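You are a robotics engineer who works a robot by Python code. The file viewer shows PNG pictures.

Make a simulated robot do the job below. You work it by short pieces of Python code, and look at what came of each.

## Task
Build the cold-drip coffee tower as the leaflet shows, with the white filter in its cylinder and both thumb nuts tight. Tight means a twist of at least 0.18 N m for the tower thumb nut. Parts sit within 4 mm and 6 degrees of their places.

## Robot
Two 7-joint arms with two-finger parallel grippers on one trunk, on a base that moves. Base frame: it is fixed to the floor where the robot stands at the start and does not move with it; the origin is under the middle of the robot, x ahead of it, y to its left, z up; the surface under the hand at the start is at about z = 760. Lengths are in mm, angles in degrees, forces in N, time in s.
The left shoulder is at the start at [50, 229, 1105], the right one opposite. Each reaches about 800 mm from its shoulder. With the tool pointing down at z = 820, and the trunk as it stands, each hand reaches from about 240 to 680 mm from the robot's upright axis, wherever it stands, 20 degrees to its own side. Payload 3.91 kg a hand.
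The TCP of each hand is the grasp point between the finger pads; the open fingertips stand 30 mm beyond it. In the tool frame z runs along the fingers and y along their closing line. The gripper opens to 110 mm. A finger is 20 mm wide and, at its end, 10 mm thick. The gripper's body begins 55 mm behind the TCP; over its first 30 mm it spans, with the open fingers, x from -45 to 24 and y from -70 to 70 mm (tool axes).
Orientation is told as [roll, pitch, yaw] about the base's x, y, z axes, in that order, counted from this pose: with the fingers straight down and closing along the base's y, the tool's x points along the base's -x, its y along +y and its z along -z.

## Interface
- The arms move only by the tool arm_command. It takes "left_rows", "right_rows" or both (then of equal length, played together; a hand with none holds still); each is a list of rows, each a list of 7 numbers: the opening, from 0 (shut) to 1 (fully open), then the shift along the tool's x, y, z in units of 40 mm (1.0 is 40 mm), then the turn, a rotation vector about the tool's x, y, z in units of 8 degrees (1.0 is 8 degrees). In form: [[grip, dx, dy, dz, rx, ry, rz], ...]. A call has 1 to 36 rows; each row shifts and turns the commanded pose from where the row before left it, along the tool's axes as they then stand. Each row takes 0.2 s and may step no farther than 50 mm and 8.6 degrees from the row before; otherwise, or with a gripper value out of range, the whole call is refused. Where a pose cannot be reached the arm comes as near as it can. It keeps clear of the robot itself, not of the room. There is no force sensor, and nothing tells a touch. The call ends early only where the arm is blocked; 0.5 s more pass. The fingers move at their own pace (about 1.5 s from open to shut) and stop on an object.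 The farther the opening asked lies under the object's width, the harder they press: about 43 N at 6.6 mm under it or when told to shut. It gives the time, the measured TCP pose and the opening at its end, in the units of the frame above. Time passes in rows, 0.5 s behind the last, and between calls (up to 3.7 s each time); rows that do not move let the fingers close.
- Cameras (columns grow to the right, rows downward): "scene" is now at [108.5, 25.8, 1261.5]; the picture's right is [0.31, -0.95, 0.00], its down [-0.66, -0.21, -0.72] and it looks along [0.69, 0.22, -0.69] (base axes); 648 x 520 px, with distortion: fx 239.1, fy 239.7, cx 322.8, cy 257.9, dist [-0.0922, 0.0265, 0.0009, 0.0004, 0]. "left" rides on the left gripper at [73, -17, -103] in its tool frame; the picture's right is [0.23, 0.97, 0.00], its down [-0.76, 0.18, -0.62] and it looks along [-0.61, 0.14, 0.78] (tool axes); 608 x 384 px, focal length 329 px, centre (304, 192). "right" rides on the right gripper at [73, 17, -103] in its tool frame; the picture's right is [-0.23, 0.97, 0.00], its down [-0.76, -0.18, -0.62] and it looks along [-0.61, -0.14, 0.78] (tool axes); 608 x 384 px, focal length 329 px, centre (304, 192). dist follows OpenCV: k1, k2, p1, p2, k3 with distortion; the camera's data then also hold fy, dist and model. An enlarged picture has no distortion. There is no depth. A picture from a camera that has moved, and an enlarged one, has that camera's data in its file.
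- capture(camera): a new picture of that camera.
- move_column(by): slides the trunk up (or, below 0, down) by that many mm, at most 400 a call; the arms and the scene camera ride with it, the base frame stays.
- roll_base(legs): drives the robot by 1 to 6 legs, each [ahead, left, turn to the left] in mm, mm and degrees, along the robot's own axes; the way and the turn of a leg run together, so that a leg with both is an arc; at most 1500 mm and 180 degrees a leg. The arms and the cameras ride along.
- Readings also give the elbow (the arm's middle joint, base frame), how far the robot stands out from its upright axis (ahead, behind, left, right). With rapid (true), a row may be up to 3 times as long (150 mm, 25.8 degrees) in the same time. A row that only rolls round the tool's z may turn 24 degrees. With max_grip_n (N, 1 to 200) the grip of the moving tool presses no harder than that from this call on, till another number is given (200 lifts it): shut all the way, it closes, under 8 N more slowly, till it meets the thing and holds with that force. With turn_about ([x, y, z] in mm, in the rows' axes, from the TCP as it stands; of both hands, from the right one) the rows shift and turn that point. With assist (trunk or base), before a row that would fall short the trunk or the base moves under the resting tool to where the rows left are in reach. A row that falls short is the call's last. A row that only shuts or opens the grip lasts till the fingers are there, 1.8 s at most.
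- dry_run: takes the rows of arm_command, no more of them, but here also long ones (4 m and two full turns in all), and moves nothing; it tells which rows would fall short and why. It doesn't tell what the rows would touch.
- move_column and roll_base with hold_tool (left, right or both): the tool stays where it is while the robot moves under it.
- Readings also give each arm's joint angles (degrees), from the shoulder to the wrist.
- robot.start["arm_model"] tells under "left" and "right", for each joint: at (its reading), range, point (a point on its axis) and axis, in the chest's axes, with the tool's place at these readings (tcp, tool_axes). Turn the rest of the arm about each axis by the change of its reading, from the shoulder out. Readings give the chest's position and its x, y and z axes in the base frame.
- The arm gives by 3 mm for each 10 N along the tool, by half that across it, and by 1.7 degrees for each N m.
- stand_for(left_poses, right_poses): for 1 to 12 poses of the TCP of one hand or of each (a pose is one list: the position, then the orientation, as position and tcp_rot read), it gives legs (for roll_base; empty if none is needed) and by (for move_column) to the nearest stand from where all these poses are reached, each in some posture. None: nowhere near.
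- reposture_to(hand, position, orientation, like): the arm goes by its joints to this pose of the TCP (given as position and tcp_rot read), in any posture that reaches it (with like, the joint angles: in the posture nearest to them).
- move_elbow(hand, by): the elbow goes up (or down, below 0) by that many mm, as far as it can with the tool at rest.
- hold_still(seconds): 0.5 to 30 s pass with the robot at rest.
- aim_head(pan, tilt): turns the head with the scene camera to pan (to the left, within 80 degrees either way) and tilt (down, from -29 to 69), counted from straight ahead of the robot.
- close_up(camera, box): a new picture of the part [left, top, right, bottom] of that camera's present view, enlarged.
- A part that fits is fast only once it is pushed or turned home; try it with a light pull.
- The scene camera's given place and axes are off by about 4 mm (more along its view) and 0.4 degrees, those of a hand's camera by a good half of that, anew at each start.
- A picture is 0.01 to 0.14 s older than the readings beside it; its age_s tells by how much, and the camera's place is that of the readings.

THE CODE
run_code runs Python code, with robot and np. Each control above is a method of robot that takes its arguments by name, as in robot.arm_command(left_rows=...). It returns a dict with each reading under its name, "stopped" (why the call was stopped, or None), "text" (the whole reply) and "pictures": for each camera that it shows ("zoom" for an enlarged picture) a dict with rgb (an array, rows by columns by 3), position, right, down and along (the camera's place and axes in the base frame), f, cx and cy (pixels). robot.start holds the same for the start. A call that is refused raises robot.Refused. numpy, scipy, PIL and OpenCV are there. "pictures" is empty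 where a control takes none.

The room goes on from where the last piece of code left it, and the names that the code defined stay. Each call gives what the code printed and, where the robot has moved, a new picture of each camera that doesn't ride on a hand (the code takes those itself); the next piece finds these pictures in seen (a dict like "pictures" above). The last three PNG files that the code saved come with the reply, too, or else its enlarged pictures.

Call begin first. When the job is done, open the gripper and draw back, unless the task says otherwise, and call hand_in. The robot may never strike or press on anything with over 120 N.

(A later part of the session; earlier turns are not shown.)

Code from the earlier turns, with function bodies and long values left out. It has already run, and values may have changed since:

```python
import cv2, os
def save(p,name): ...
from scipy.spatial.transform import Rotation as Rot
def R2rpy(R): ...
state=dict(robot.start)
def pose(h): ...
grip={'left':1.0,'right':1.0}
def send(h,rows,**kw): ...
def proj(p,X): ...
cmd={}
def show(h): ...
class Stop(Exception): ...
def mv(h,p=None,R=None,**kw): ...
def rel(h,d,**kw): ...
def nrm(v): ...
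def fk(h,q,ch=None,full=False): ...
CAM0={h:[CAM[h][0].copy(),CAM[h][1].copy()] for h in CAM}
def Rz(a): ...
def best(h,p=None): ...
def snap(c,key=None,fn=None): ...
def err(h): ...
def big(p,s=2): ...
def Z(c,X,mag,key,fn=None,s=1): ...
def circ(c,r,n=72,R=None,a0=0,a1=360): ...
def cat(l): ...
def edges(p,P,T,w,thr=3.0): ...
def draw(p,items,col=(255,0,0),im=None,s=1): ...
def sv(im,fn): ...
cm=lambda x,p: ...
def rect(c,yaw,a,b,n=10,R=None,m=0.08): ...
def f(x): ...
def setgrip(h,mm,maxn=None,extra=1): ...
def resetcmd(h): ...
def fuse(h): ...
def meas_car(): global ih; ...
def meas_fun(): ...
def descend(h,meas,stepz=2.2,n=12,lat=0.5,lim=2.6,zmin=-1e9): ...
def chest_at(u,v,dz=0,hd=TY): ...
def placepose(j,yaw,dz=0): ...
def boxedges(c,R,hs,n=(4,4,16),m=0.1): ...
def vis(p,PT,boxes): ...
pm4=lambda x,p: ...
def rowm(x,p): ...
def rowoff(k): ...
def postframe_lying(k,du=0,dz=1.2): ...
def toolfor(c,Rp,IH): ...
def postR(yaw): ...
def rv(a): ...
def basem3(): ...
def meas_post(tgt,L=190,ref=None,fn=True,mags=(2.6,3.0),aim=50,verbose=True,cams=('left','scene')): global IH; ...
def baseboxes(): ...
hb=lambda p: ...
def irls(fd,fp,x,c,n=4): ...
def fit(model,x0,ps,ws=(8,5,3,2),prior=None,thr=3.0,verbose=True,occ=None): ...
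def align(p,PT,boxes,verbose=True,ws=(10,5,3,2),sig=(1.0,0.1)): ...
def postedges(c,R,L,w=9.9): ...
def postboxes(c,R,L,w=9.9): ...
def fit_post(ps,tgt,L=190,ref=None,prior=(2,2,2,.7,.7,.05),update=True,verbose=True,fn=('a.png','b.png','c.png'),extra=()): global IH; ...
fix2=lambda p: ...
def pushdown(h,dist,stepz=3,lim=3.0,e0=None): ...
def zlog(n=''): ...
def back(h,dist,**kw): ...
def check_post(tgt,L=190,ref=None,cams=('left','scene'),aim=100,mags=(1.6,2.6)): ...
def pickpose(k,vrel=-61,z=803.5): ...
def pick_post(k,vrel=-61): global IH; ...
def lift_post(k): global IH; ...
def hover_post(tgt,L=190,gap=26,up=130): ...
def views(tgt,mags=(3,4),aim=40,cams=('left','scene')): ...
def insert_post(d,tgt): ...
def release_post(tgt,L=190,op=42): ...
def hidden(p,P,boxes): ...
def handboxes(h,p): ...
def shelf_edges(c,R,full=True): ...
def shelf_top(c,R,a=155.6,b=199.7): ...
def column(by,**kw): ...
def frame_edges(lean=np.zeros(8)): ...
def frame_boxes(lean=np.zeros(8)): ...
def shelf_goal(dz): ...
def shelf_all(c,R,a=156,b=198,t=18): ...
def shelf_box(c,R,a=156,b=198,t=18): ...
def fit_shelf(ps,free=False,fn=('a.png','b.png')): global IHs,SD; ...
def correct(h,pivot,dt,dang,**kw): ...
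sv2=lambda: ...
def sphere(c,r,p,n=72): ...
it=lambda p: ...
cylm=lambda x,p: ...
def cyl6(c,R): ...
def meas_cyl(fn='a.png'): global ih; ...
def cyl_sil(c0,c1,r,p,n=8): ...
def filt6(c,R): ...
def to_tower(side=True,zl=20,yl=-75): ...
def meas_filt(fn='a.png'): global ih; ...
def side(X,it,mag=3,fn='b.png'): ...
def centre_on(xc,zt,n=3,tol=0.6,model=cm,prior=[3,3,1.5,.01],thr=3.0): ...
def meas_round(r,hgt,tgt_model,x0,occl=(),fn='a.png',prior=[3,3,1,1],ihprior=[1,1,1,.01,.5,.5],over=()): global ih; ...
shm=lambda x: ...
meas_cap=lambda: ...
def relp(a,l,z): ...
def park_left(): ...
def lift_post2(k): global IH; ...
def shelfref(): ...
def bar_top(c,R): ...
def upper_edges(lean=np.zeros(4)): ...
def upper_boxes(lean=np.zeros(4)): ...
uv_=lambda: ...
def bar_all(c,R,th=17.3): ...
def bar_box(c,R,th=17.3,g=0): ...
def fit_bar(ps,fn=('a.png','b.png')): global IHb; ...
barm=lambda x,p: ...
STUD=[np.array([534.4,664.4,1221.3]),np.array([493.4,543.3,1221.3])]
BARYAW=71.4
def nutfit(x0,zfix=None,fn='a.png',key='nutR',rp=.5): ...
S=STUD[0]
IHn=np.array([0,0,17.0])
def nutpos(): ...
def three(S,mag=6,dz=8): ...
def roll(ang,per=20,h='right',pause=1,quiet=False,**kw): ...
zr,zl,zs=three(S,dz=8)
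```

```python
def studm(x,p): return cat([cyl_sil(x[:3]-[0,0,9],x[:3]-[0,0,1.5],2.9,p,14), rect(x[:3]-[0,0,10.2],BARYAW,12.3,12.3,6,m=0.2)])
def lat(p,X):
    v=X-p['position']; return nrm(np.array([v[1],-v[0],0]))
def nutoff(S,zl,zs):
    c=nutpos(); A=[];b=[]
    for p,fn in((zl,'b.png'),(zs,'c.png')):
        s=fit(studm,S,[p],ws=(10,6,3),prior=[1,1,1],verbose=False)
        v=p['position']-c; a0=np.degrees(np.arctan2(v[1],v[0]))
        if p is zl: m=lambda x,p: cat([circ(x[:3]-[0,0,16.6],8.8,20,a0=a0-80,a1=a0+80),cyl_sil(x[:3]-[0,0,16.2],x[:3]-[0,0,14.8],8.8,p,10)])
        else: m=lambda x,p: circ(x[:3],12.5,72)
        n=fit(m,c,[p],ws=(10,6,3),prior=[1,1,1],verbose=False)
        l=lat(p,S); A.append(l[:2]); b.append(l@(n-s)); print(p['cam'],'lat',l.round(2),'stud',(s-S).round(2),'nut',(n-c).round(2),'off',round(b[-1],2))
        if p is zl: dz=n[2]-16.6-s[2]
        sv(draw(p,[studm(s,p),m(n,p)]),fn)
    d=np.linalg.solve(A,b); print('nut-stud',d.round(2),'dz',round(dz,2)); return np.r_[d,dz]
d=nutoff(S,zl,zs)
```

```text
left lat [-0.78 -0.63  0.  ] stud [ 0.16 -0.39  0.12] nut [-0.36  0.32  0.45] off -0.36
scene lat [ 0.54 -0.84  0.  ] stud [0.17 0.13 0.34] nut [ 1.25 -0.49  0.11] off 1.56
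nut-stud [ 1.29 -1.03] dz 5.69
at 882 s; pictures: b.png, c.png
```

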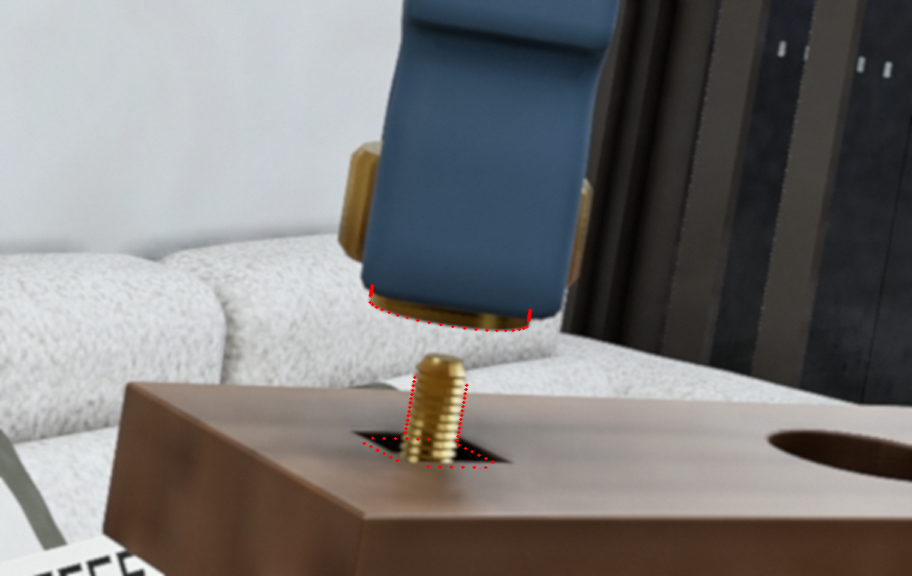

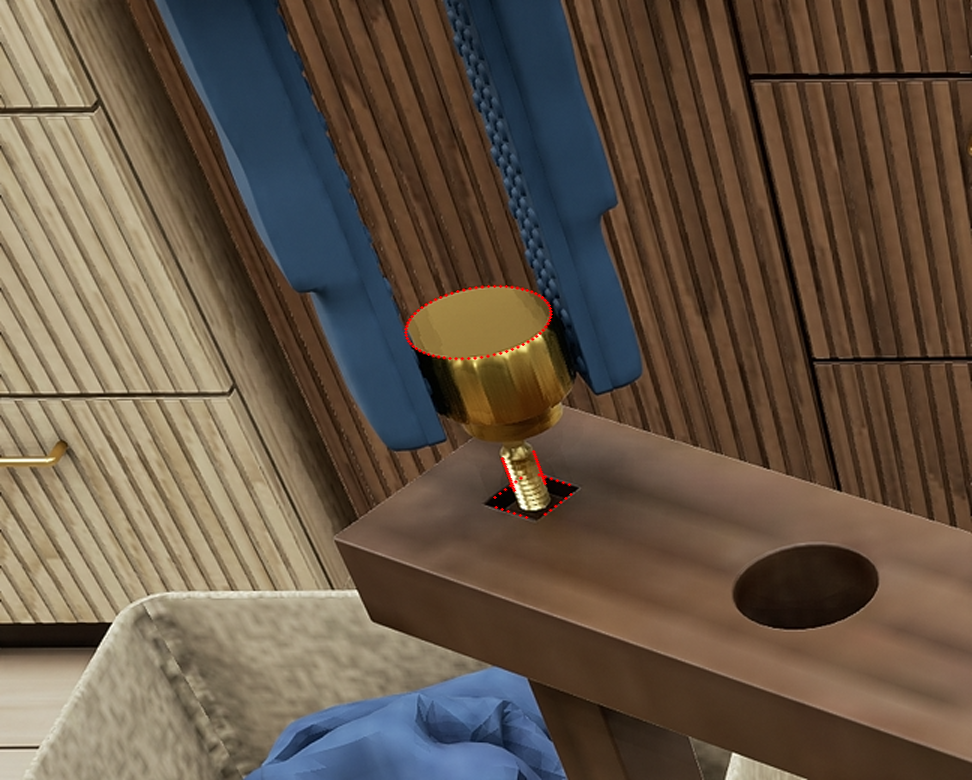

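```python
def rectv(p,S,w=16,z0=-14,z1=26,s=16):
    l=lat(p,S); a=(np.arange(2*w*s)+.5)/s-w; z=z1-(np.arange((z1-z0)*s)+.5)/s
    A,Zz=np.meshgrid(a,z); P=S+A.reshape(-1,1)*l+Zz.reshape(-1,1)*np.array([0,0,1.])
    uv=(proj(p,P)-.5).astype(np.float32).reshape(*A.shape,2)
    return cv2.remap(p['rgb'],uv[...,0],uv[...,1],cv2.INTER_CUBIC),a,z
def gold(im): 
    f=im.astype(float); return (f[...,1]-f[...,2])/(f.sum(2)/3+20)
def studlat(p,S,zr=(-7,-2)):
    im,a,z=rectv(p,S); g=gold(im)[(z>zr[0])&(z<zr[1])].mean(0); g=cv2.GaussianBlur(g[None],(0,0),2)[0]
    br=im.astype(float).mean(2)[(z>zr[0])&(z<zr[1])].mean(0); br=cv2.GaussianBlur(br[None],(0,0),2)[0]
    out=[]
    for s_ in (g,br):
        dg=np.abs(np.gradient(s_)); cs=np.arange(-2,2,.05)
        sc=[max(np.interp(c-r,a,dg)+np.interp(c+r,a,dg) for r in(2.7,2.8,2.9,3.0)) for c in cs]; out.append(cs[np.argmax(sc)])
    return out
def rectshow(ps,S,fn='a.png',**kw):
    ims=[]
    for p in ps:
        im,a,z=rectv(p,S,**kw); im=im.copy()
        for k in range(-15,16):
            x=int(np.interp(k,a,np.arange(len(a)))); cv2.line(im,(x,0),(x,12 if k%5 else 24),(255,0,0),1)
        for k in(-8.8,-3,0,3,8.8):
            x=int(np.interp(k,a,np.arange(len(a)))); im[::6,x]=(255,0,0)
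        for k in range(-10,26,5):
            y=int(np.interp(-k,-z,np.arange(len(z)))); im[y,::8]=(0,255,0)
        ims.append(im)
    sv(np.hstack(ims),fn)
rectshow([zl,zs],S); print(studlat(zl,S),studlat(zs,S))
```

```text
[np.float64(0.20000000000000195), np.float64(0.10000000000000187)] [np.float64(-0.4499999999999986), np.float64(1.7763568394002505e-15)]
at 882 s; pictures: a.png
```

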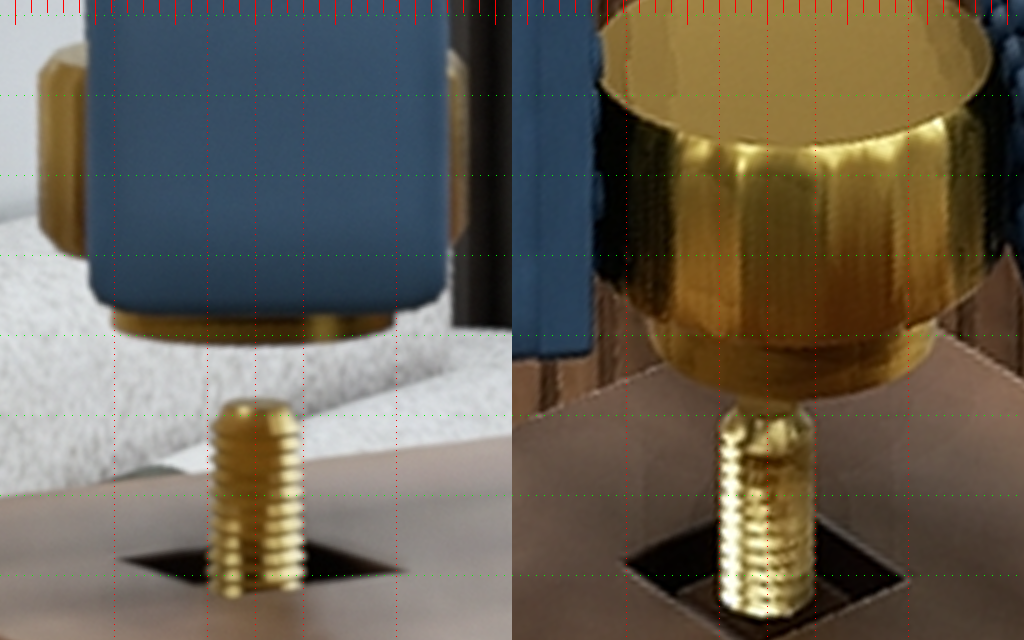

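```python
def look2(S,fn='a.png',**kw):
    global zl,zs
    zl=Z('left',S+[0,0,6],6,'leftN',None,1.5); zs=Z('scene',S+[0,0,6],6,'sceneN',None,1.5)
    rectshow([zl,zs],S,fn,**kw); print('stud lat',np.round(studlat(zl,S),2),np.round(studlat(zs,S),2),'lat',lat(zl,S).round(2),lat(zs,S).round(2))
rel('right',[-1.2,1.15,-3],step=2,free=False,pause=2)
look2(S)
```

```text
right cmd [ 533.   665.4 1257.4] [   0.1   -0.1 -138.8] err [0.5 0.3 0.1] [ 0.  -0.1 -0.2] gap 25.9 q [110, -19, -84, 46, 104, -103, -145] t 882.7
stud lat [0.25 0.1 ] [-0.5 -0.1] lat [-0.78 -0.63  0.  ] [ 0.54 -0.84  0.  ]
at 883 s; pictures: scene, a.png
```

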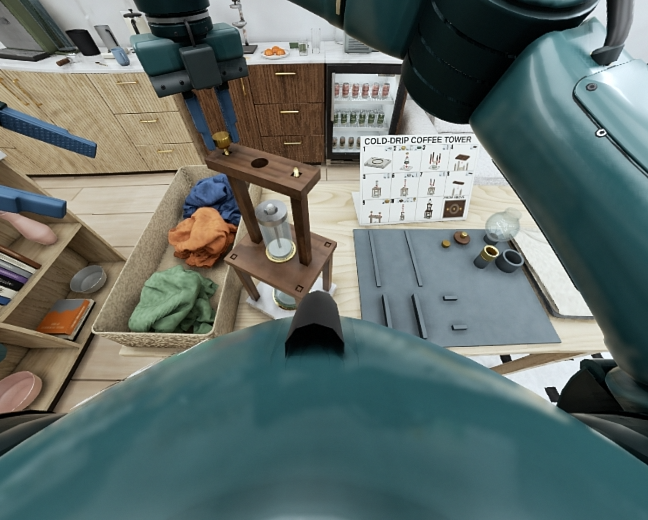

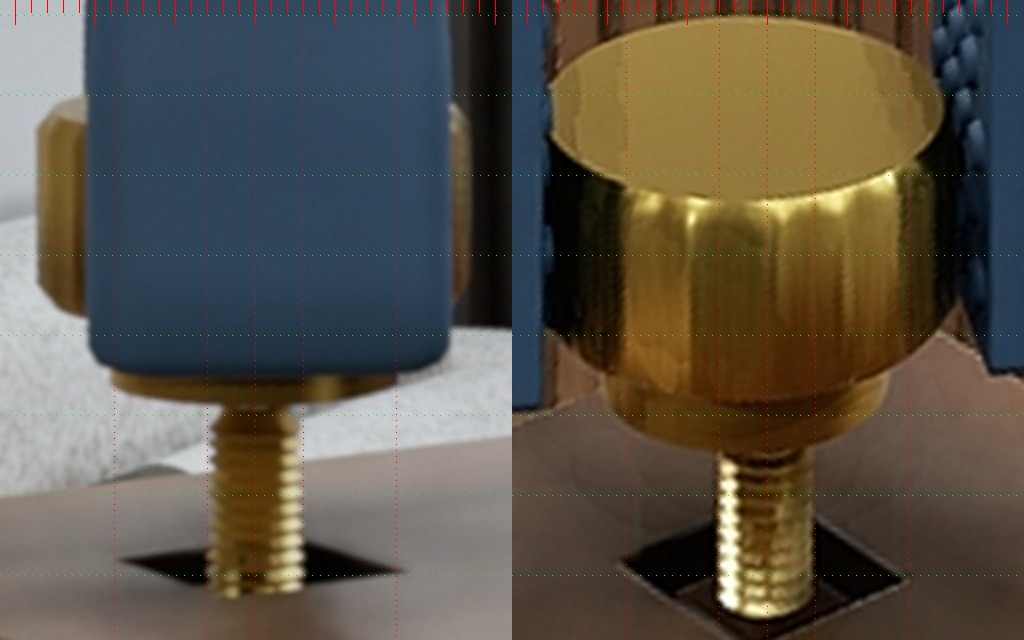

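```python
def nutoff(S,slat=None,fn='a.png'):
    global zl,zs
    zl=Z('left',S+[0,0,6],6,'leftN',None,1.5); zs=Z('scene',S+[0,0,6],6,'sceneN',None,1.5)
    c=nutpos(); A=[];b=[];ns=[]
    for i,p in enumerate((zl,zs)):
        sl=np.mean(studlat(p,S)) if i==0 else studlat(p,S)[1]
        v=p['position']-c; a0=np.degrees(np.arctan2(v[1],v[0]))
        if i==0: m=lambda x,p: cat([circ(x[:3]-[0,0,16.6],8.8,20,a0=a0-80,a1=a0+80),cyl_sil(x[:3]-[0,0,3],x[:3]-[0,0,10],13.4,p,14)])
        else: m=lambda x,p: circ(x[:3],12.5,72)
        n=fit(m,c,[p],ws=(16,10,6,3),prior=[1.5,1.5,1.5],verbose=False); ns.append(n)
        l=lat(p,S); A.append(l[:2]); b.append(l@(n-S)-sl)
    d=np.linalg.solve(A,b); dz=ns[0][2]-16.6-S[2]; print('nut-stud',d.round(2),'dz',round(dz,2),'offs',np.round(b,2))
    if fn: rectshow([zl,zs],S,fn)
    return np.r_[d,dz]
for i in range(4):
    d=nutoff(S)
    if np.linalg.norm(d[:2])<0.4: break
    rel('right',[-d[0]*.65,-d[1]*.65,0],free=False,pause=2)
```

```text
nut-stud [-0.65  1.24] dz 2.85 offs [-0.27 -1.4 ]
right cmd [ 533.4  664.6 1257.4] [   0.1   -0.1 -138.8] err [-0.1 -0.  -0.6] [-0.  -0.1 -0.2] gap 25.9 q [110, -18, -84, 46, 104, -103, -145] t 883.4
nut-stud [-0.16 -0.01] dz 2.78 offs [ 0.13 -0.08]
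at 883 s; pictures: scene, a.png
```

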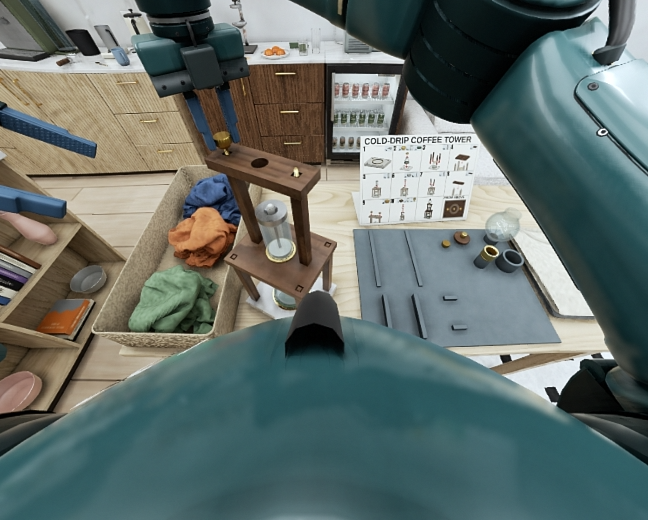

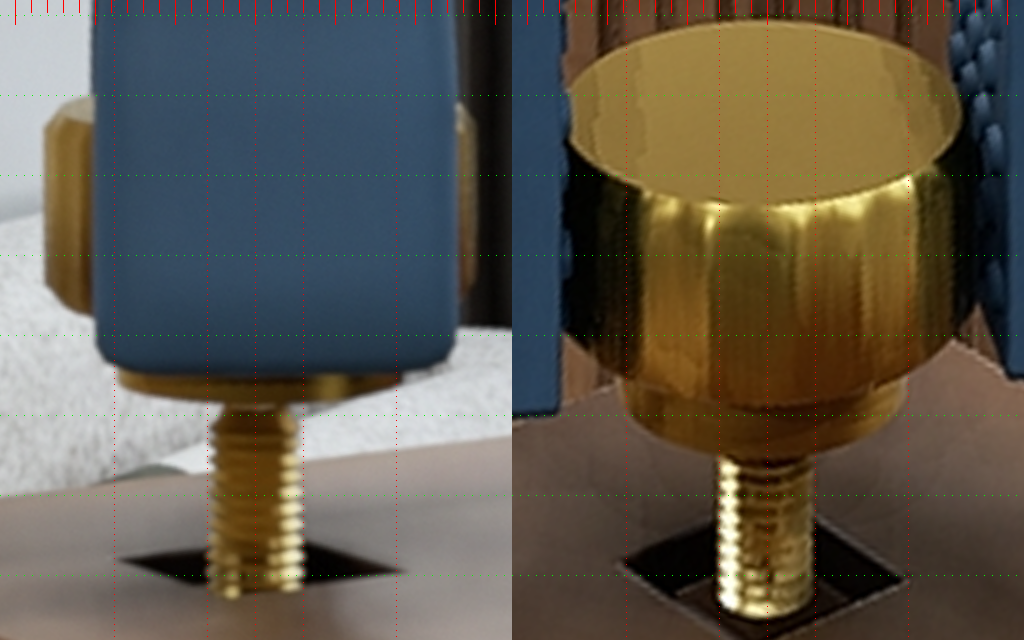

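```python
lag=0
for i in range(7):
    rel('right',[-d[0]*.4,-d[1]*.4,-1.5],free=False,pause=2,quiet=True)
    d1=nutoff(S); lag=max(0,lag+1.5-(d[2]-d1[2])); d=d1
    print('lag %.1f'%lag,err('right')[0].round(1),cmd['right'][0])
    if lag>1.5: break
```

```text
nut-stud [-0.33  0.35] dz 1.35 offs [ 0.04 -0.47]
lag 0.1 [-0.   0.5 -0.6] [ 533.47  664.63 1255.89]
nut-stud [ 0.2  -0.95] dz 0.05 offs [0.44 0.91]
lag 0.3 [ 0.4 -0.4  0. ] [ 533.6   664.49 1254.39]
nut-stud [-0.14  0.19] dz -1.58 offs [-0.01 -0.23]
lag 0.1 [0.2 0.1 0.1] [ 533.52  664.88 1252.89]
nut-stud [ 0.66 -1.34] dz -2.41 offs [0.32 1.48]
lag 0.8 [-0.2 -0.8  0.5] [ 533.58  664.8  1251.39]
nut-stud [ 1.08 -0.64] dz -4.53 offs [-0.44  1.12]
lag 0.2 [0.5 0.3 0.6] [ 533.31  665.33 1249.89]
nut-stud [ 1.25 -0.45] dz -5.58 offs [-0.69  1.06]
lag 0.6 [ 0.3 -0.4  0.9] [ 532.88  665.59 1248.39]
nut-stud [0.78 0.25] dz -5.69 offs [-0.77  0.21]
lag 2.0 [0.4 0.1 2.3] [ 532.38  665.77 1246.89]
at 888 s; pictures: scene, a.png
```

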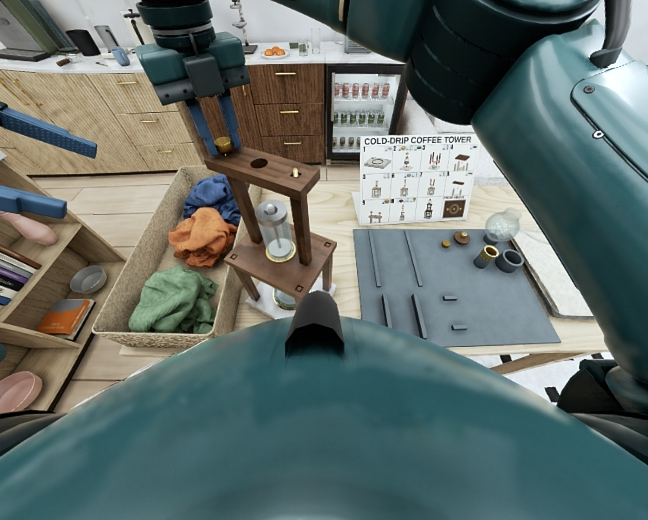

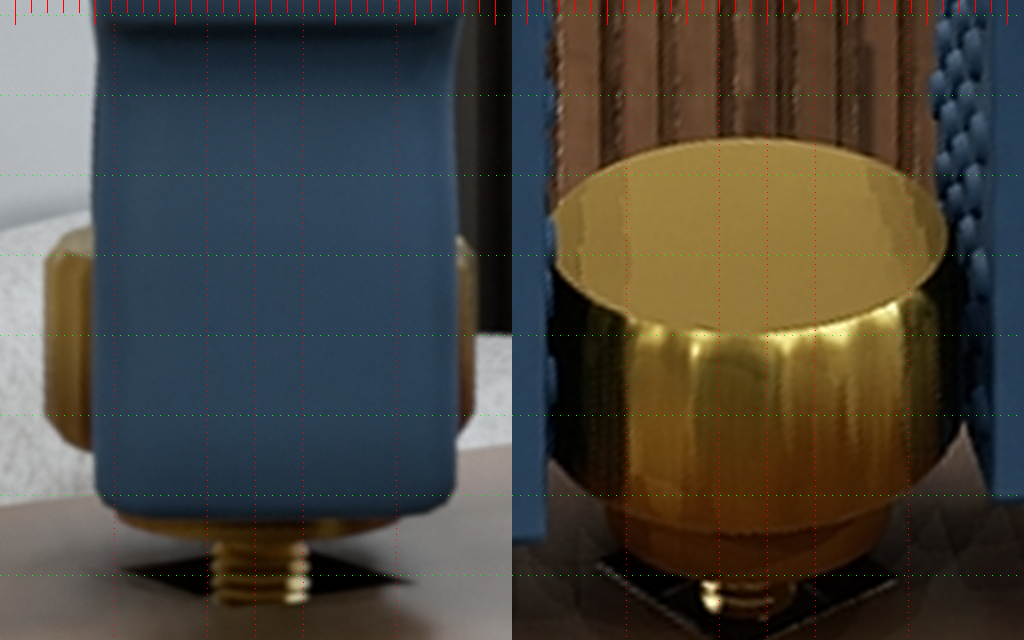

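```python
mv('right',[533.3,664.9,1246.9],None,free=False,pause=2)
def yawerr():
    f,fR=fk('right',state['right_joint angles']); m,mR=pose('right'); C=cmd['right'][1]
    return [round(float(np.degrees(Rot.from_matrix(C.T@R).as_rotvec())[2]),2) for R in(fR,mR)]
print(yawerr())
for i in range(6):
    roll(50,12.5,quiet=True,pause=1)
    print(i,'yaw',R2rpy(cmd['right'][1])[2].round(1),'err',err('right')[0].round(1),'roll err',yawerr(),'gap',state['right_opening'] if 'right_opening' in state else None,state['right_joint angles'])
    if np.mean(yawerr())<-0.8: break
look2(S); print(state.keys())
```

```text
right cmd [ 533.3  664.9 1246.9] [   0.1   -0.1 -138.8] err [-0.4  0.4  2.2] [-0.  -0.2 -0.2] gap 25.9 q [110, -18, -85, 47, 105, -102, -144] t 889.0
[0.14, 0.24]
0 yaw 171.2 err [-0.6 -0.2  2.1] roll err [-0.16, -0.16] gap None [110.6, -17.7, -87.0, 47.9, 106.9, -100.4, -94.9]
1 yaw 121.2 err [-0.4 -0.5  2.7] roll err [-0.34, -0.26] gap None [113.1, -17.8, -91.4, 47.6, 111.9, -98.3, -46.0]
2 yaw 71.2 err [-0.9 -1.5  1.6] roll err [-0.23, -0.16] gap None [115.6, -17.9, -95.9, 47.6, 117.0, -96.2, 3.1]
3 yaw 21.2 err [-0.5 -1.6  1.3] roll err [-0.0, 0.04] gap None [117.2, -18.3, -99.2, 47.3, 120.7, -94.9, 52.4]
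4 yaw -28.8 err [-0.6 -1.9  1.4] roll err [0.12, 0.14] gap None [119.9, -18.8, -104.4, 47.3, 126.6, -92.7, 101.0]
5 yaw -78.8 err [ 1. -1.  1.] roll err [0.09, 0.04] gap None [122.6, -19.5, -110.2, 47.7, 133.1, -90.1, 149.2]
stud lat [1.75 0.1 ] [1.65 1.7 ] lat [-0.78 -0.63  0.  ] [ 0.54 -0.84  0.  ]
dict_keys(['stopped', 'text', 'time_s', 'left_position', 'left_tcp_rot', 'left_finger_gap', 'left_joint angles', 'left_elbow', 'right_position', 'right_tcp_rot', 'right_finger_gap', 'right_joint angles', 'right_elbow', 'trunk travel left (down, up)', 'robot x, y, heading', 'stands out', 'chest position', 'chest axes', 'head pan, tilt', 'pictures', 'arm_model', "right joints allow a turn about the tool's z of", "left joints allow a turn about the tool's z of", 'right hand out of reach, approached as far as the arm can'])
at 896 s; pictures: scene, a.png
```

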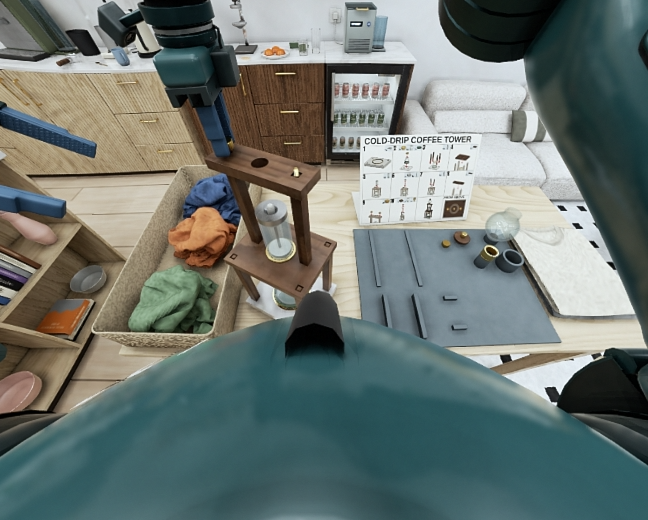

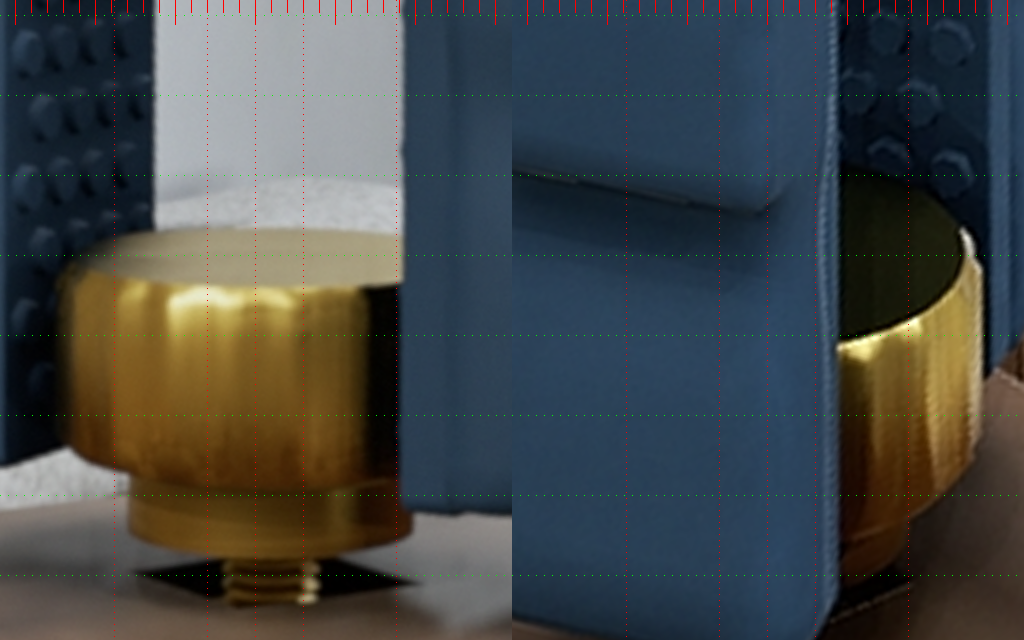

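```python
def nut_in_tool(fn=None):
    t,R=best('right'); z=Z('right',t+R@IHn,3,'nutR',None,1.5); t,R=z['tool']
    x=fit(cm,np.r_[t+R@IHn,12.5],[z],prior=[3,3,2,.01],ws=(40,24,12,6,4),thr=2.0,verbose=False); k=R.T@(x[:3]-t)
    if fn: sv(draw(z,[circ(x[:3],x[3],36)]),fn)
    return k,x[:3]
def recentre(zt=17.3,n=4,tol=0.5):
    for i in range(n):
        k,c=nut_in_tool('b.png'); print('  nut in tool',k.round(2),'top',c.round(1))
        if np.hypot(k[0],k[1])<tol and abs(k[2]-zt)<1.0: break
        rel('right',cmd['right'][1]@(k-[0,0,zt])*0.7,free=False,pause=2,quiet=True)
    return k,c
def stroke(N=15,tot=300,st=50,lim=0.75,back=300):
    setgrip('right',37,200,0)
    if back: roll(-back,24,quiet=True,pause=1)
    k,c=recentre()
    setgrip('right',0,N,1)
    rel('right',[0,0,-1.2],free=False,quiet=True)
    y0=np.mean(yawerr()); done=0
    while done<tot:
        roll(st,12.5,quiet=True,pause=1); done+=st
        print('  ',done,'err',err('right')[0].round(1),'roll err',yawerr(),'gap',state['right_finger_gap'],'q2,q7',state['right_joint angles'][1],state['right_joint angles'][6])
        if np.mean(yawerr())<-lim: break
    return done
stroke(); look2(S)
```

```text
right cmd [ 533.3  664.9 1246.9] [ -0.1  -0.1 -78.8] err [-0.1 -1.4 -0.4] [ 0.  -0.2 -0.1] gap 36.9 q [123, -19, -110, 48, 133, -90, 149] t 896.8
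  nut in tool [ 0.22  1.02 14.65] top [ 534.1  663.9 1232.5]
  nut in tool [-0.06  0.56 17.03] top [ 534.5  664.3 1232.7]
  nut in tool [-0.08  0.56 16.93] top [ 534.5  664.3 1232.7]
  nut in tool [-0.39 -0.85 16.95] top [ 534.2  664.  1232.4]
right cmd [ 533.7  664.1 1249.5] [   0.1   -0.1 -138.8] err [0.3 0.6 1. ] [-0.   0.1  0.3] gap 25.9 q [110, -18, -86, 46, 106, -102, -146] t 904.3
   50 err [ 0.6 -0.5  1.7] roll err [-0.24, -0.16] gap 25.9 q2,q7 -17.5 -95.2
   100 err [ 1.7 -0.9  1.5] roll err [0.08, 0.04] gap 25.9 q2,q7 -17.5 -45.9
   150 err [ 1.1 -0.7  1.2] roll err [0.09, 0.14] gap 25.9 q2,q7 -17.6 3.5
   200 err [-0.1 -1.3  1.3] roll err [0.04, 0.24] gap 25.9 q2,q7 -17.9 52.4
   250 err [-0.3 -0.4 -0.1] roll err [0.05, 0.14] gap 25.9 q2,q7 -18.4 101.0
   300 err [-0.1  0.4  1.9] roll err [-0.18, -0.16] gap 25.9 q2,q7 -19.5 148.8
stud lat [1.9  1.65] [1.95 1.95] lat [-0.78 -0.63  0.  ] [ 0.54 -0.84  0.  ]
at 912 s; pictures: scene, b.png, a.png
```

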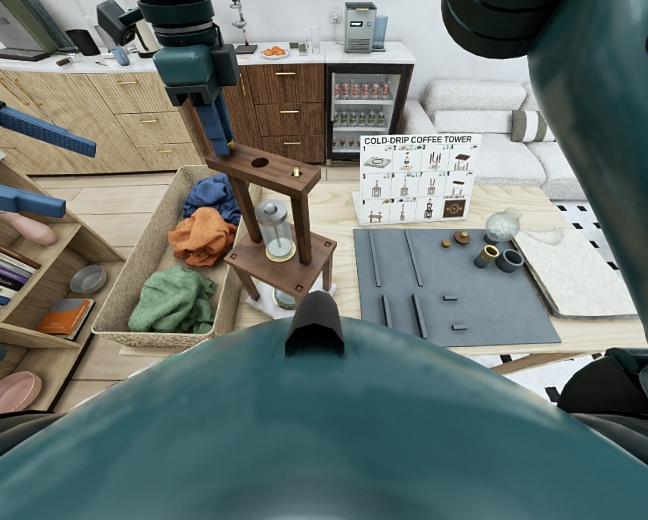

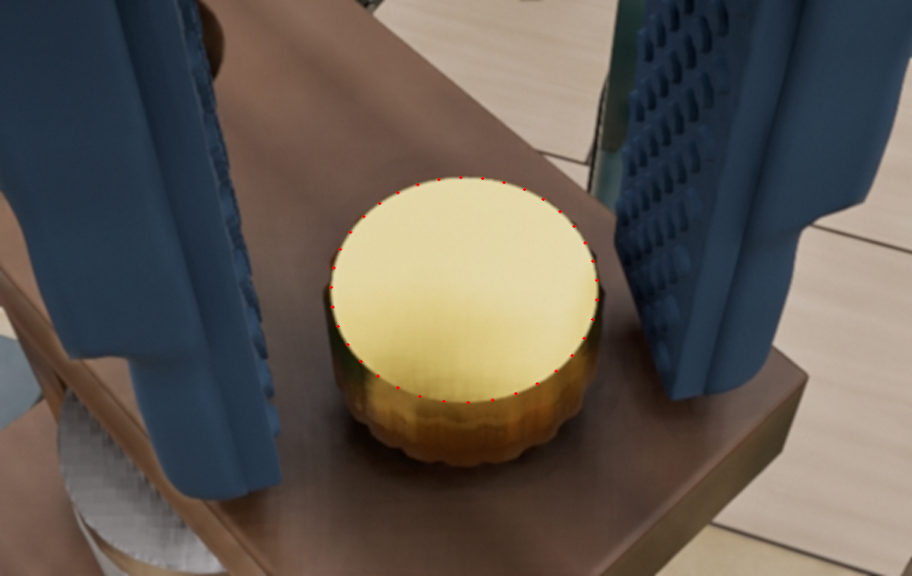

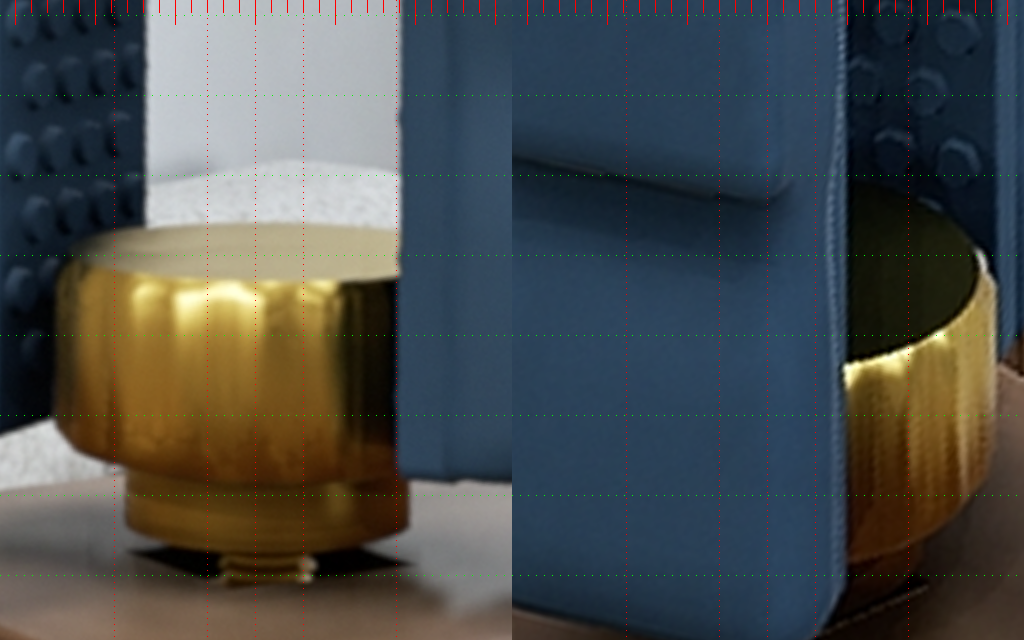

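```python
for j in range(2):
    dn=stroke(); look2(S,fn='ac'[j]+'.png')
    if dn<300: break
```

```text
right cmd [ 533.7  664.1 1248.3] [ -0.1  -0.1 -78.8] err [ 0.4 -0.   1.7] [ 0.1 -0.1  0.1] gap 37.1 q [123, -19, -111, 48, 134, -90, 149] t 912.9
  nut in tool [ 0.94 -0.02 16.94] top [ 534.6  664.1 1230.9]
  nut in tool [-0.15 -0.83 17.93] top [ 534.6  664.3 1231. ]
  nut in tool [-0.62  0.06 16.88] top [ 534.7  664.1 1230.9]
  nut in tool [ 0.22  0.76 17.88] top [ 535.   664.3 1230.7]
right cmd [ 533.9  664.3 1247.9] [   0.1   -0.1 -138.8] err [ 1.8 -0.4  0.3] [0.  0.  0.1] gap 26.9 q [110, -18, -85, 47, 105, -102, -145] t 920.3
   50 err [0.1 0.2 2.3] roll err [-0.65, -0.56] gap 26.9 q2,q7 -17.9 -95.8
   100 err [ 0.4 -1.   1.4] roll err [-0.23, -0.36] gap 26.9 q2,q7 -17.9 -46.2
   150 err [-0.6 -0.9  1.7] roll err [-0.13, -0.16] gap 26.9 q2,q7 -17.7 3.5
   200 err [-1.9  1.5  1.6] roll err [-0.14, -0.06] gap 26.9 q2,q7 -18.4 52.4
   250 err [-0.2  1.3  1.2] roll err [0.11, -0.06] gap 26.9 q2,q7 -18.9 100.8
   300 err [-0.5  1.   1. ] roll err [-0.08, 0.04] gap 26.9 q2,q7 -19.2 149.2
stud lat [1.95 1.95] [1.95 1.9 ] lat [-0.78 -0.63  0.  ] [ 0.54 -0.84  0.  ]
right cmd [ 533.9  664.3 1246.7] [ -0.1  -0.1 -78.8] err [ 0.7  1.6 -0.6] [ 0.2 -0.1 -0.1] gap 36.5 q [122, -19, -109, 48, 132, -90, 149] t 928.6
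  nut in tool [ 0.24  0.62 15.99] top [ 533.9  665.3 1230.3]
  nut in tool [ 0.77 -0.28 16.95] top [ 534.5  665.7 1230.2]
  nut in tool [-0.27  0.16 17.55] top [ 534.1  665.2 1230.5]
right cmd [ 534.6  664.6 1247.9] [   0.1   -0.1 -138.8] err [-0.1  1.2  0. ] [-0.1  0.1  0.3] gap 26.2 q [109, -18, -85, 46, 104, -102, -146] t 934.4
   50 err [-0.6  1.   0.7] roll err [0.14, -0.06] gap 26.2 q2,q7 -17.8 -94.9
   100 err [-0.3  0.6  2.1] roll err [-0.03, 0.14] gap 26.2 q2,q7 -18.1 -46.1
   150 err [ 0.2 -0.9  0.5] roll err [0.17, 0.14] gap 26.2 q2,q7 -17.9 3.8
   200 err [ 0.9 -0.   1.5] roll err [-0.01, -0.06] gap 26.2 q2,q7 -18.2 52.3
   250 err [-0.3  0.3  0.4] roll err [-0.22, -0.06] gap 26.2 q2,q7 -18.7 100.7
   300 err [0.6 0.5 0.3] roll err [-0.1, -0.06] gap 26.2 q2,q7 -19.4 149.1
stud lat [1.9  0.65] [1.9 1.9] lat [-0.78 -0.63  0.  ] [ 0.54 -0.84  0.  ]
at 942 s; pictures: scene, a.png, b.png, c.png
```

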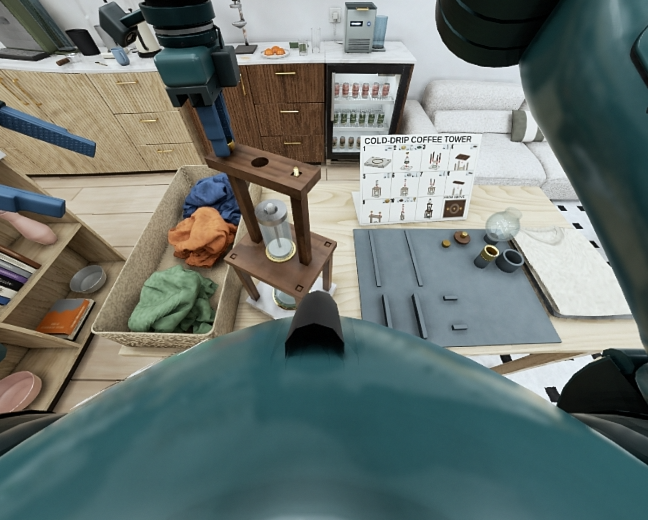

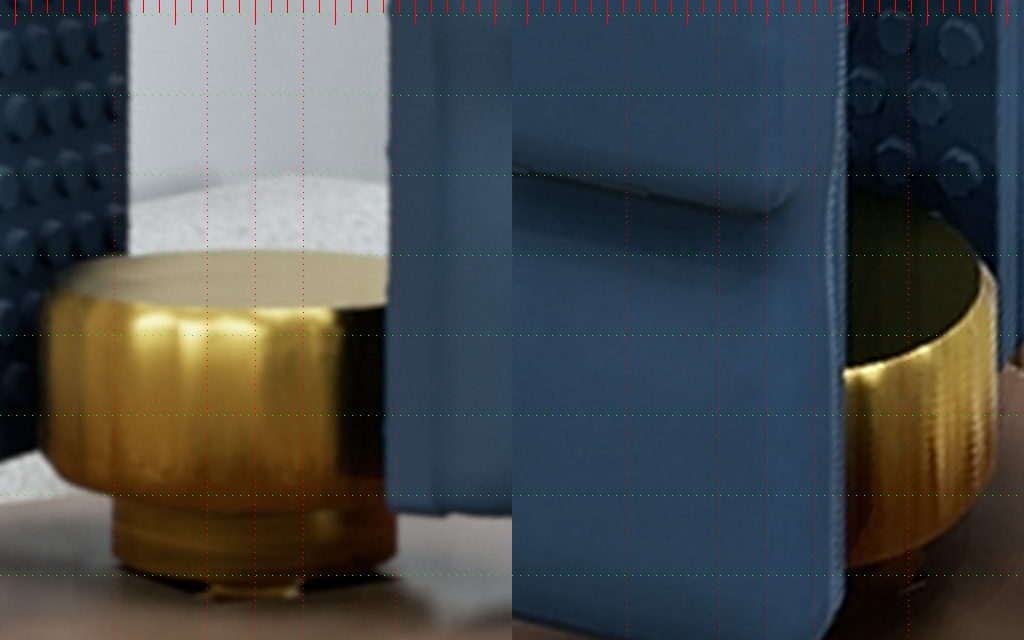

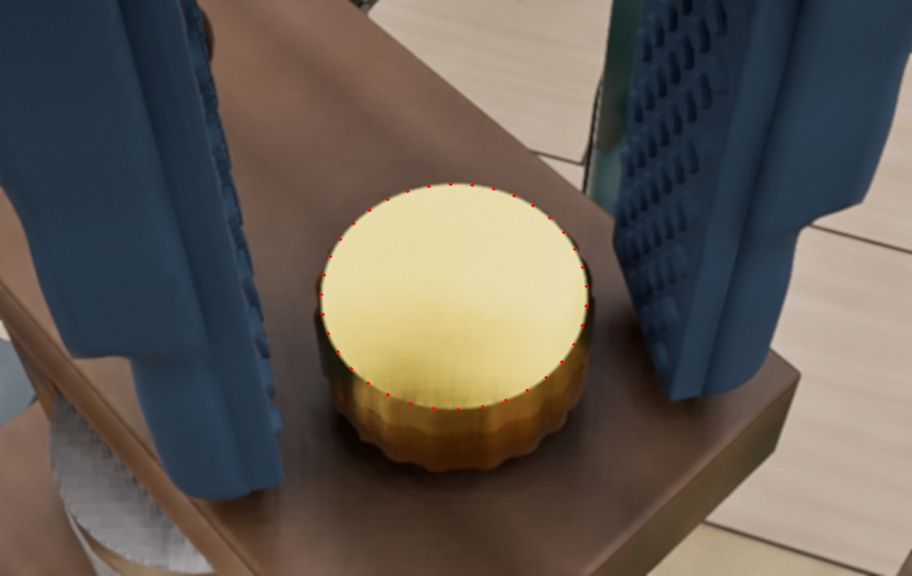

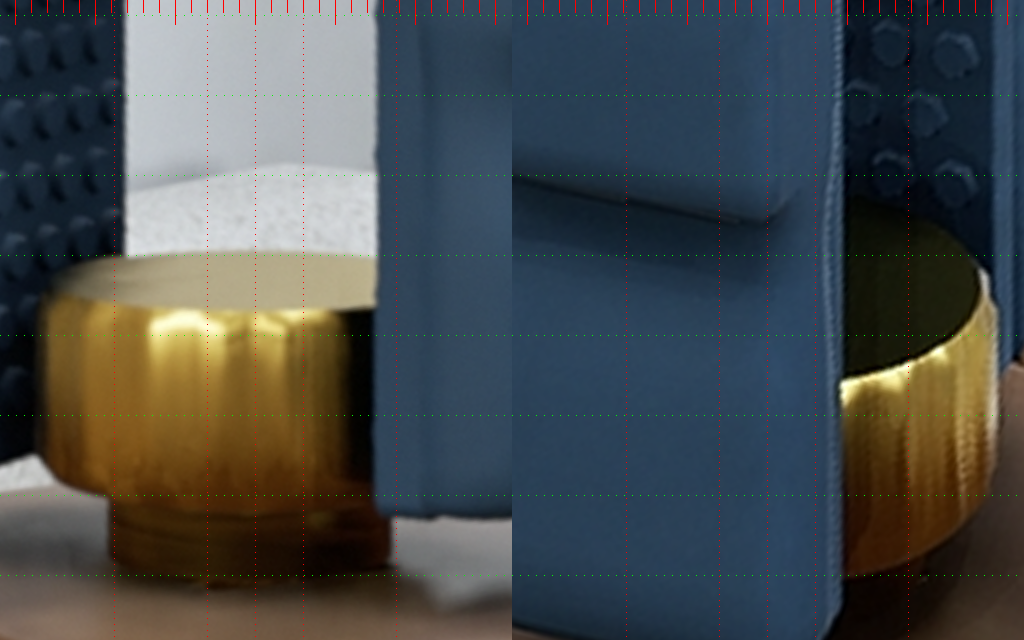

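```python
dn=stroke(st=25,lim=0.7); look2(S,fn='a.png')
Z('right',nutpos(),3,'n0','c.png',1.5);
```

```text
right cmd [ 534.6  664.6 1246.7] [ -0.1  -0.1 -78.8] err [ 0.6  0.7 -0.6] [0.1 0.1 0.2] gap 37.0 q [122, -20, -109, 47, 132, -91, 149] t 943.0
  nut in tool [-0.52 -0.51 17.27] top [ 534.5  664.5 1229.7]
  nut in tool [-0.52 -0.44 17.34] top [ 534.6  664.8 1229.5]
  nut in tool [ 0.27  0.06 17.43] top [ 534.3  664.7 1229.4]
right cmd [ 533.6  664.6 1246.7] [   0.1   -0.1 -138.8] err [ 0.7  0.5 -0.1] [-0.1 -0.   0. ] gap 26.0 q [109, -18, -85, 47, 104, -102, -145] t 948.8
   25 err [-0.2  0.7  0.7] roll err [-0.33, -0.36] gap 26.0 q2,q7 -17.9 -120.2
   50 err [0.3 1.3 0.3] roll err [-0.12, 0.04] gap 26.0 q2,q7 -18.1 -95.2
   75 err [-1.1 -0.3  2. ] roll err [-0.04, 0.04] gap 26.0 q2,q7 -17.8 -69.8
   100 err [-0.2 -0.5  0.9] roll err [-0.1, 0.04] gap 26.0 q2,q7 -17.7 -45.4
   125 err [0.3 0.1 0.8] roll err [0.01, 0.04] gap 26.0 q2,q7 -18.1 -21.1
   150 err [ 0.3 -0.4  0.7] roll err [-0.19, -0.26] gap 26.0 q2,q7 -17.9 3.7
   175 err [0.  0.6 0.4] roll err [0.01, 0.14] gap 26.0 q2,q7 -18.0 28.6
   200 err [-0.3  0.8  0.7] roll err [-0.12, -0.06] gap 26.0 q2,q7 -18.1 52.8
   225 err [ 0.9 -0.3  1.1] roll err [-0.03, -0.06] gap 26.0 q2,q7 -18.4 76.9
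   250 err [0.6 0.2 0.4] roll err [-0.39, -0.36] gap 26.1 q2,q7 -18.7 100.8
   275 err [0.5 0.1 0.3] roll err [-0.41, -0.46] gap 26.1 q2,q7 -18.9 125.4
   300 err [0.3 0.6 0. ] roll err [-0.72, -0.76] gap 26.3 q2,q7 -19.4 149.1
stud lat [1.95 1.95] [1.25 1.15] lat [-0.78 -0.63  0.  ] [ 0.54 -0.84  0.  ]
at 959 s; pictures: scene, b.png, a.png, c.png
```

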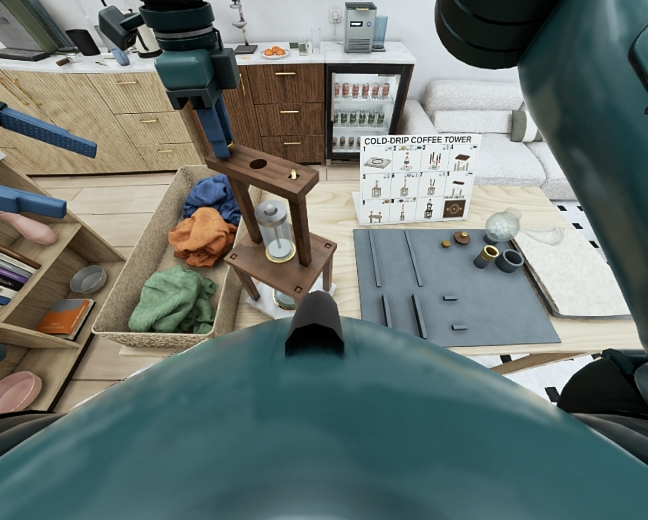

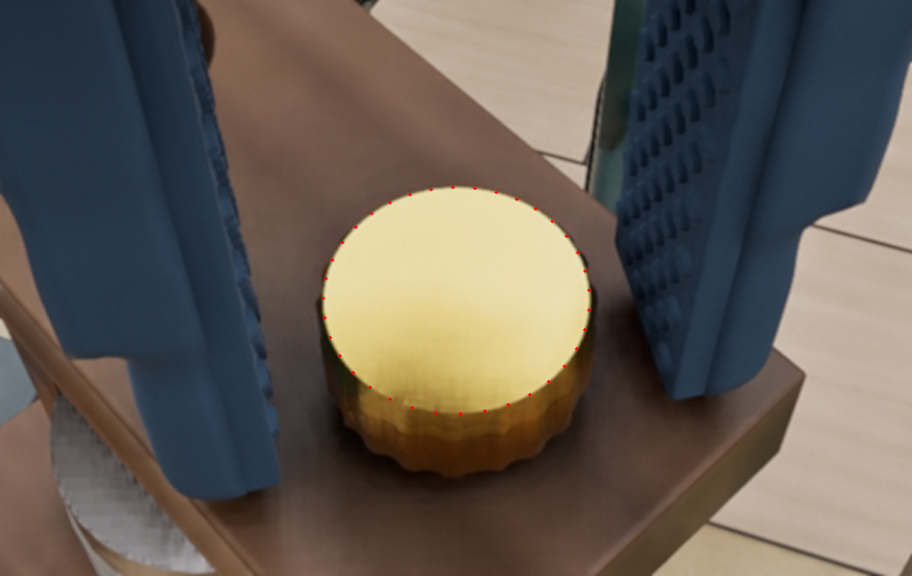

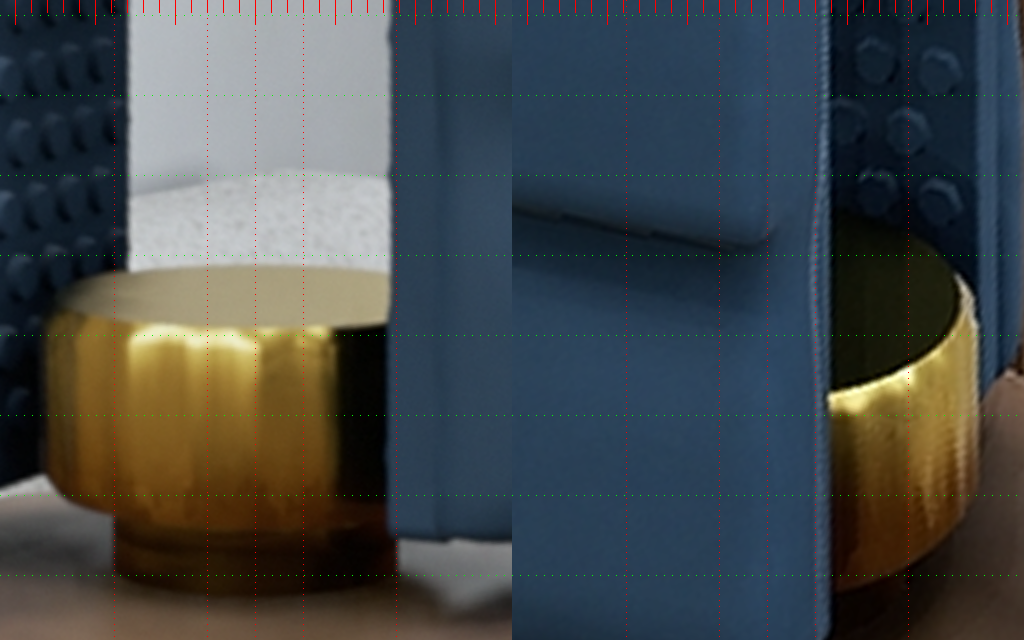

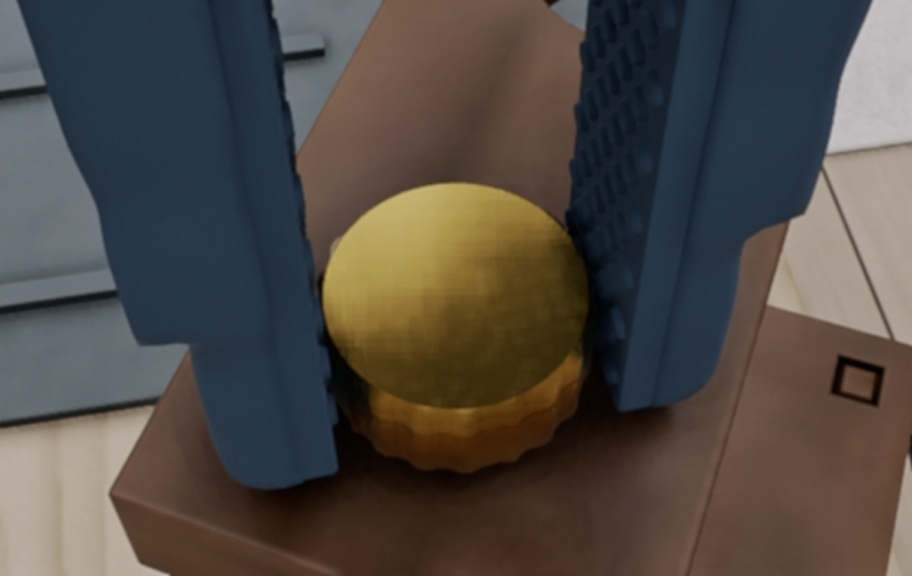

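```python
def baryaw(fn=None,x0=None):
    z=Z('scene',[513.5,603.4,1205],4,'barS',None,1.5)
    best_=None
    for dy in (0,-1.5,-3,1.5):
        Rr=Rz(71.4+dy); c0=STUD[0]-[0,0,10.2]-Rr@[64,0,0]
        x=fit(barm,np.r_[c0,71.4+dy,0,0],[z],ws=(14,8,4,2),prior=[3,3,.5,2,.3,.3],verbose=False)
        P,T=barm(x,z); e,n,g=edges(z,P,T,2); sc=(np.abs(((proj(z,P)-e)*n).sum(1))[g]<0.8).sum()
        if best_ is None or sc>best_[0]: best_=(sc,x)
    print('bar',best_[1].round(2),best_[0])
    if fn: sv(draw(z,[barm(best_[1],z)]),fn)
    return best_[1]
def rollangle():
    out=[]
    p=snap('right'); C=cmd['right'][1]
    R=p['raw'][1]@CAM0['right'][1].T
    return np.r_[yawerr(),np.degrees(Rot.from_matrix(C.T@R).as_rotvec())[2]].round(2),p
baryaw('a.png'); r0,p0=rollangle()
setgrip('right',37,200,1)
r1,p1=rollangle(); baryaw('b.png'); print(r0,r1,'torque ~',(r1-r0).mean()/1.7)
save(big(p1,2),'c.png')
```

```text
bar [ 511.3   605.32 1211.42   68.77   -0.12   -0.14] 100
right cmd [ 533.6  664.6 1245.5] [ -0.1  -0.1 -78.8] err [ 1.   0.6 -0.6] [-0.  -0.1  0.2] gap 37.0 q [122, -19, -109, 48, 131, -90, 150] t 959.7
bar [ 514.29  603.93 1211.42   71.15    0.15   -0.04] 93
[-0.72 -0.76 -0.83] [-0.13 -0.26 -0.18] torque ~ 0.3411764705882353
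at 960 s; pictures: scene, a.png, b.png, c.png
```

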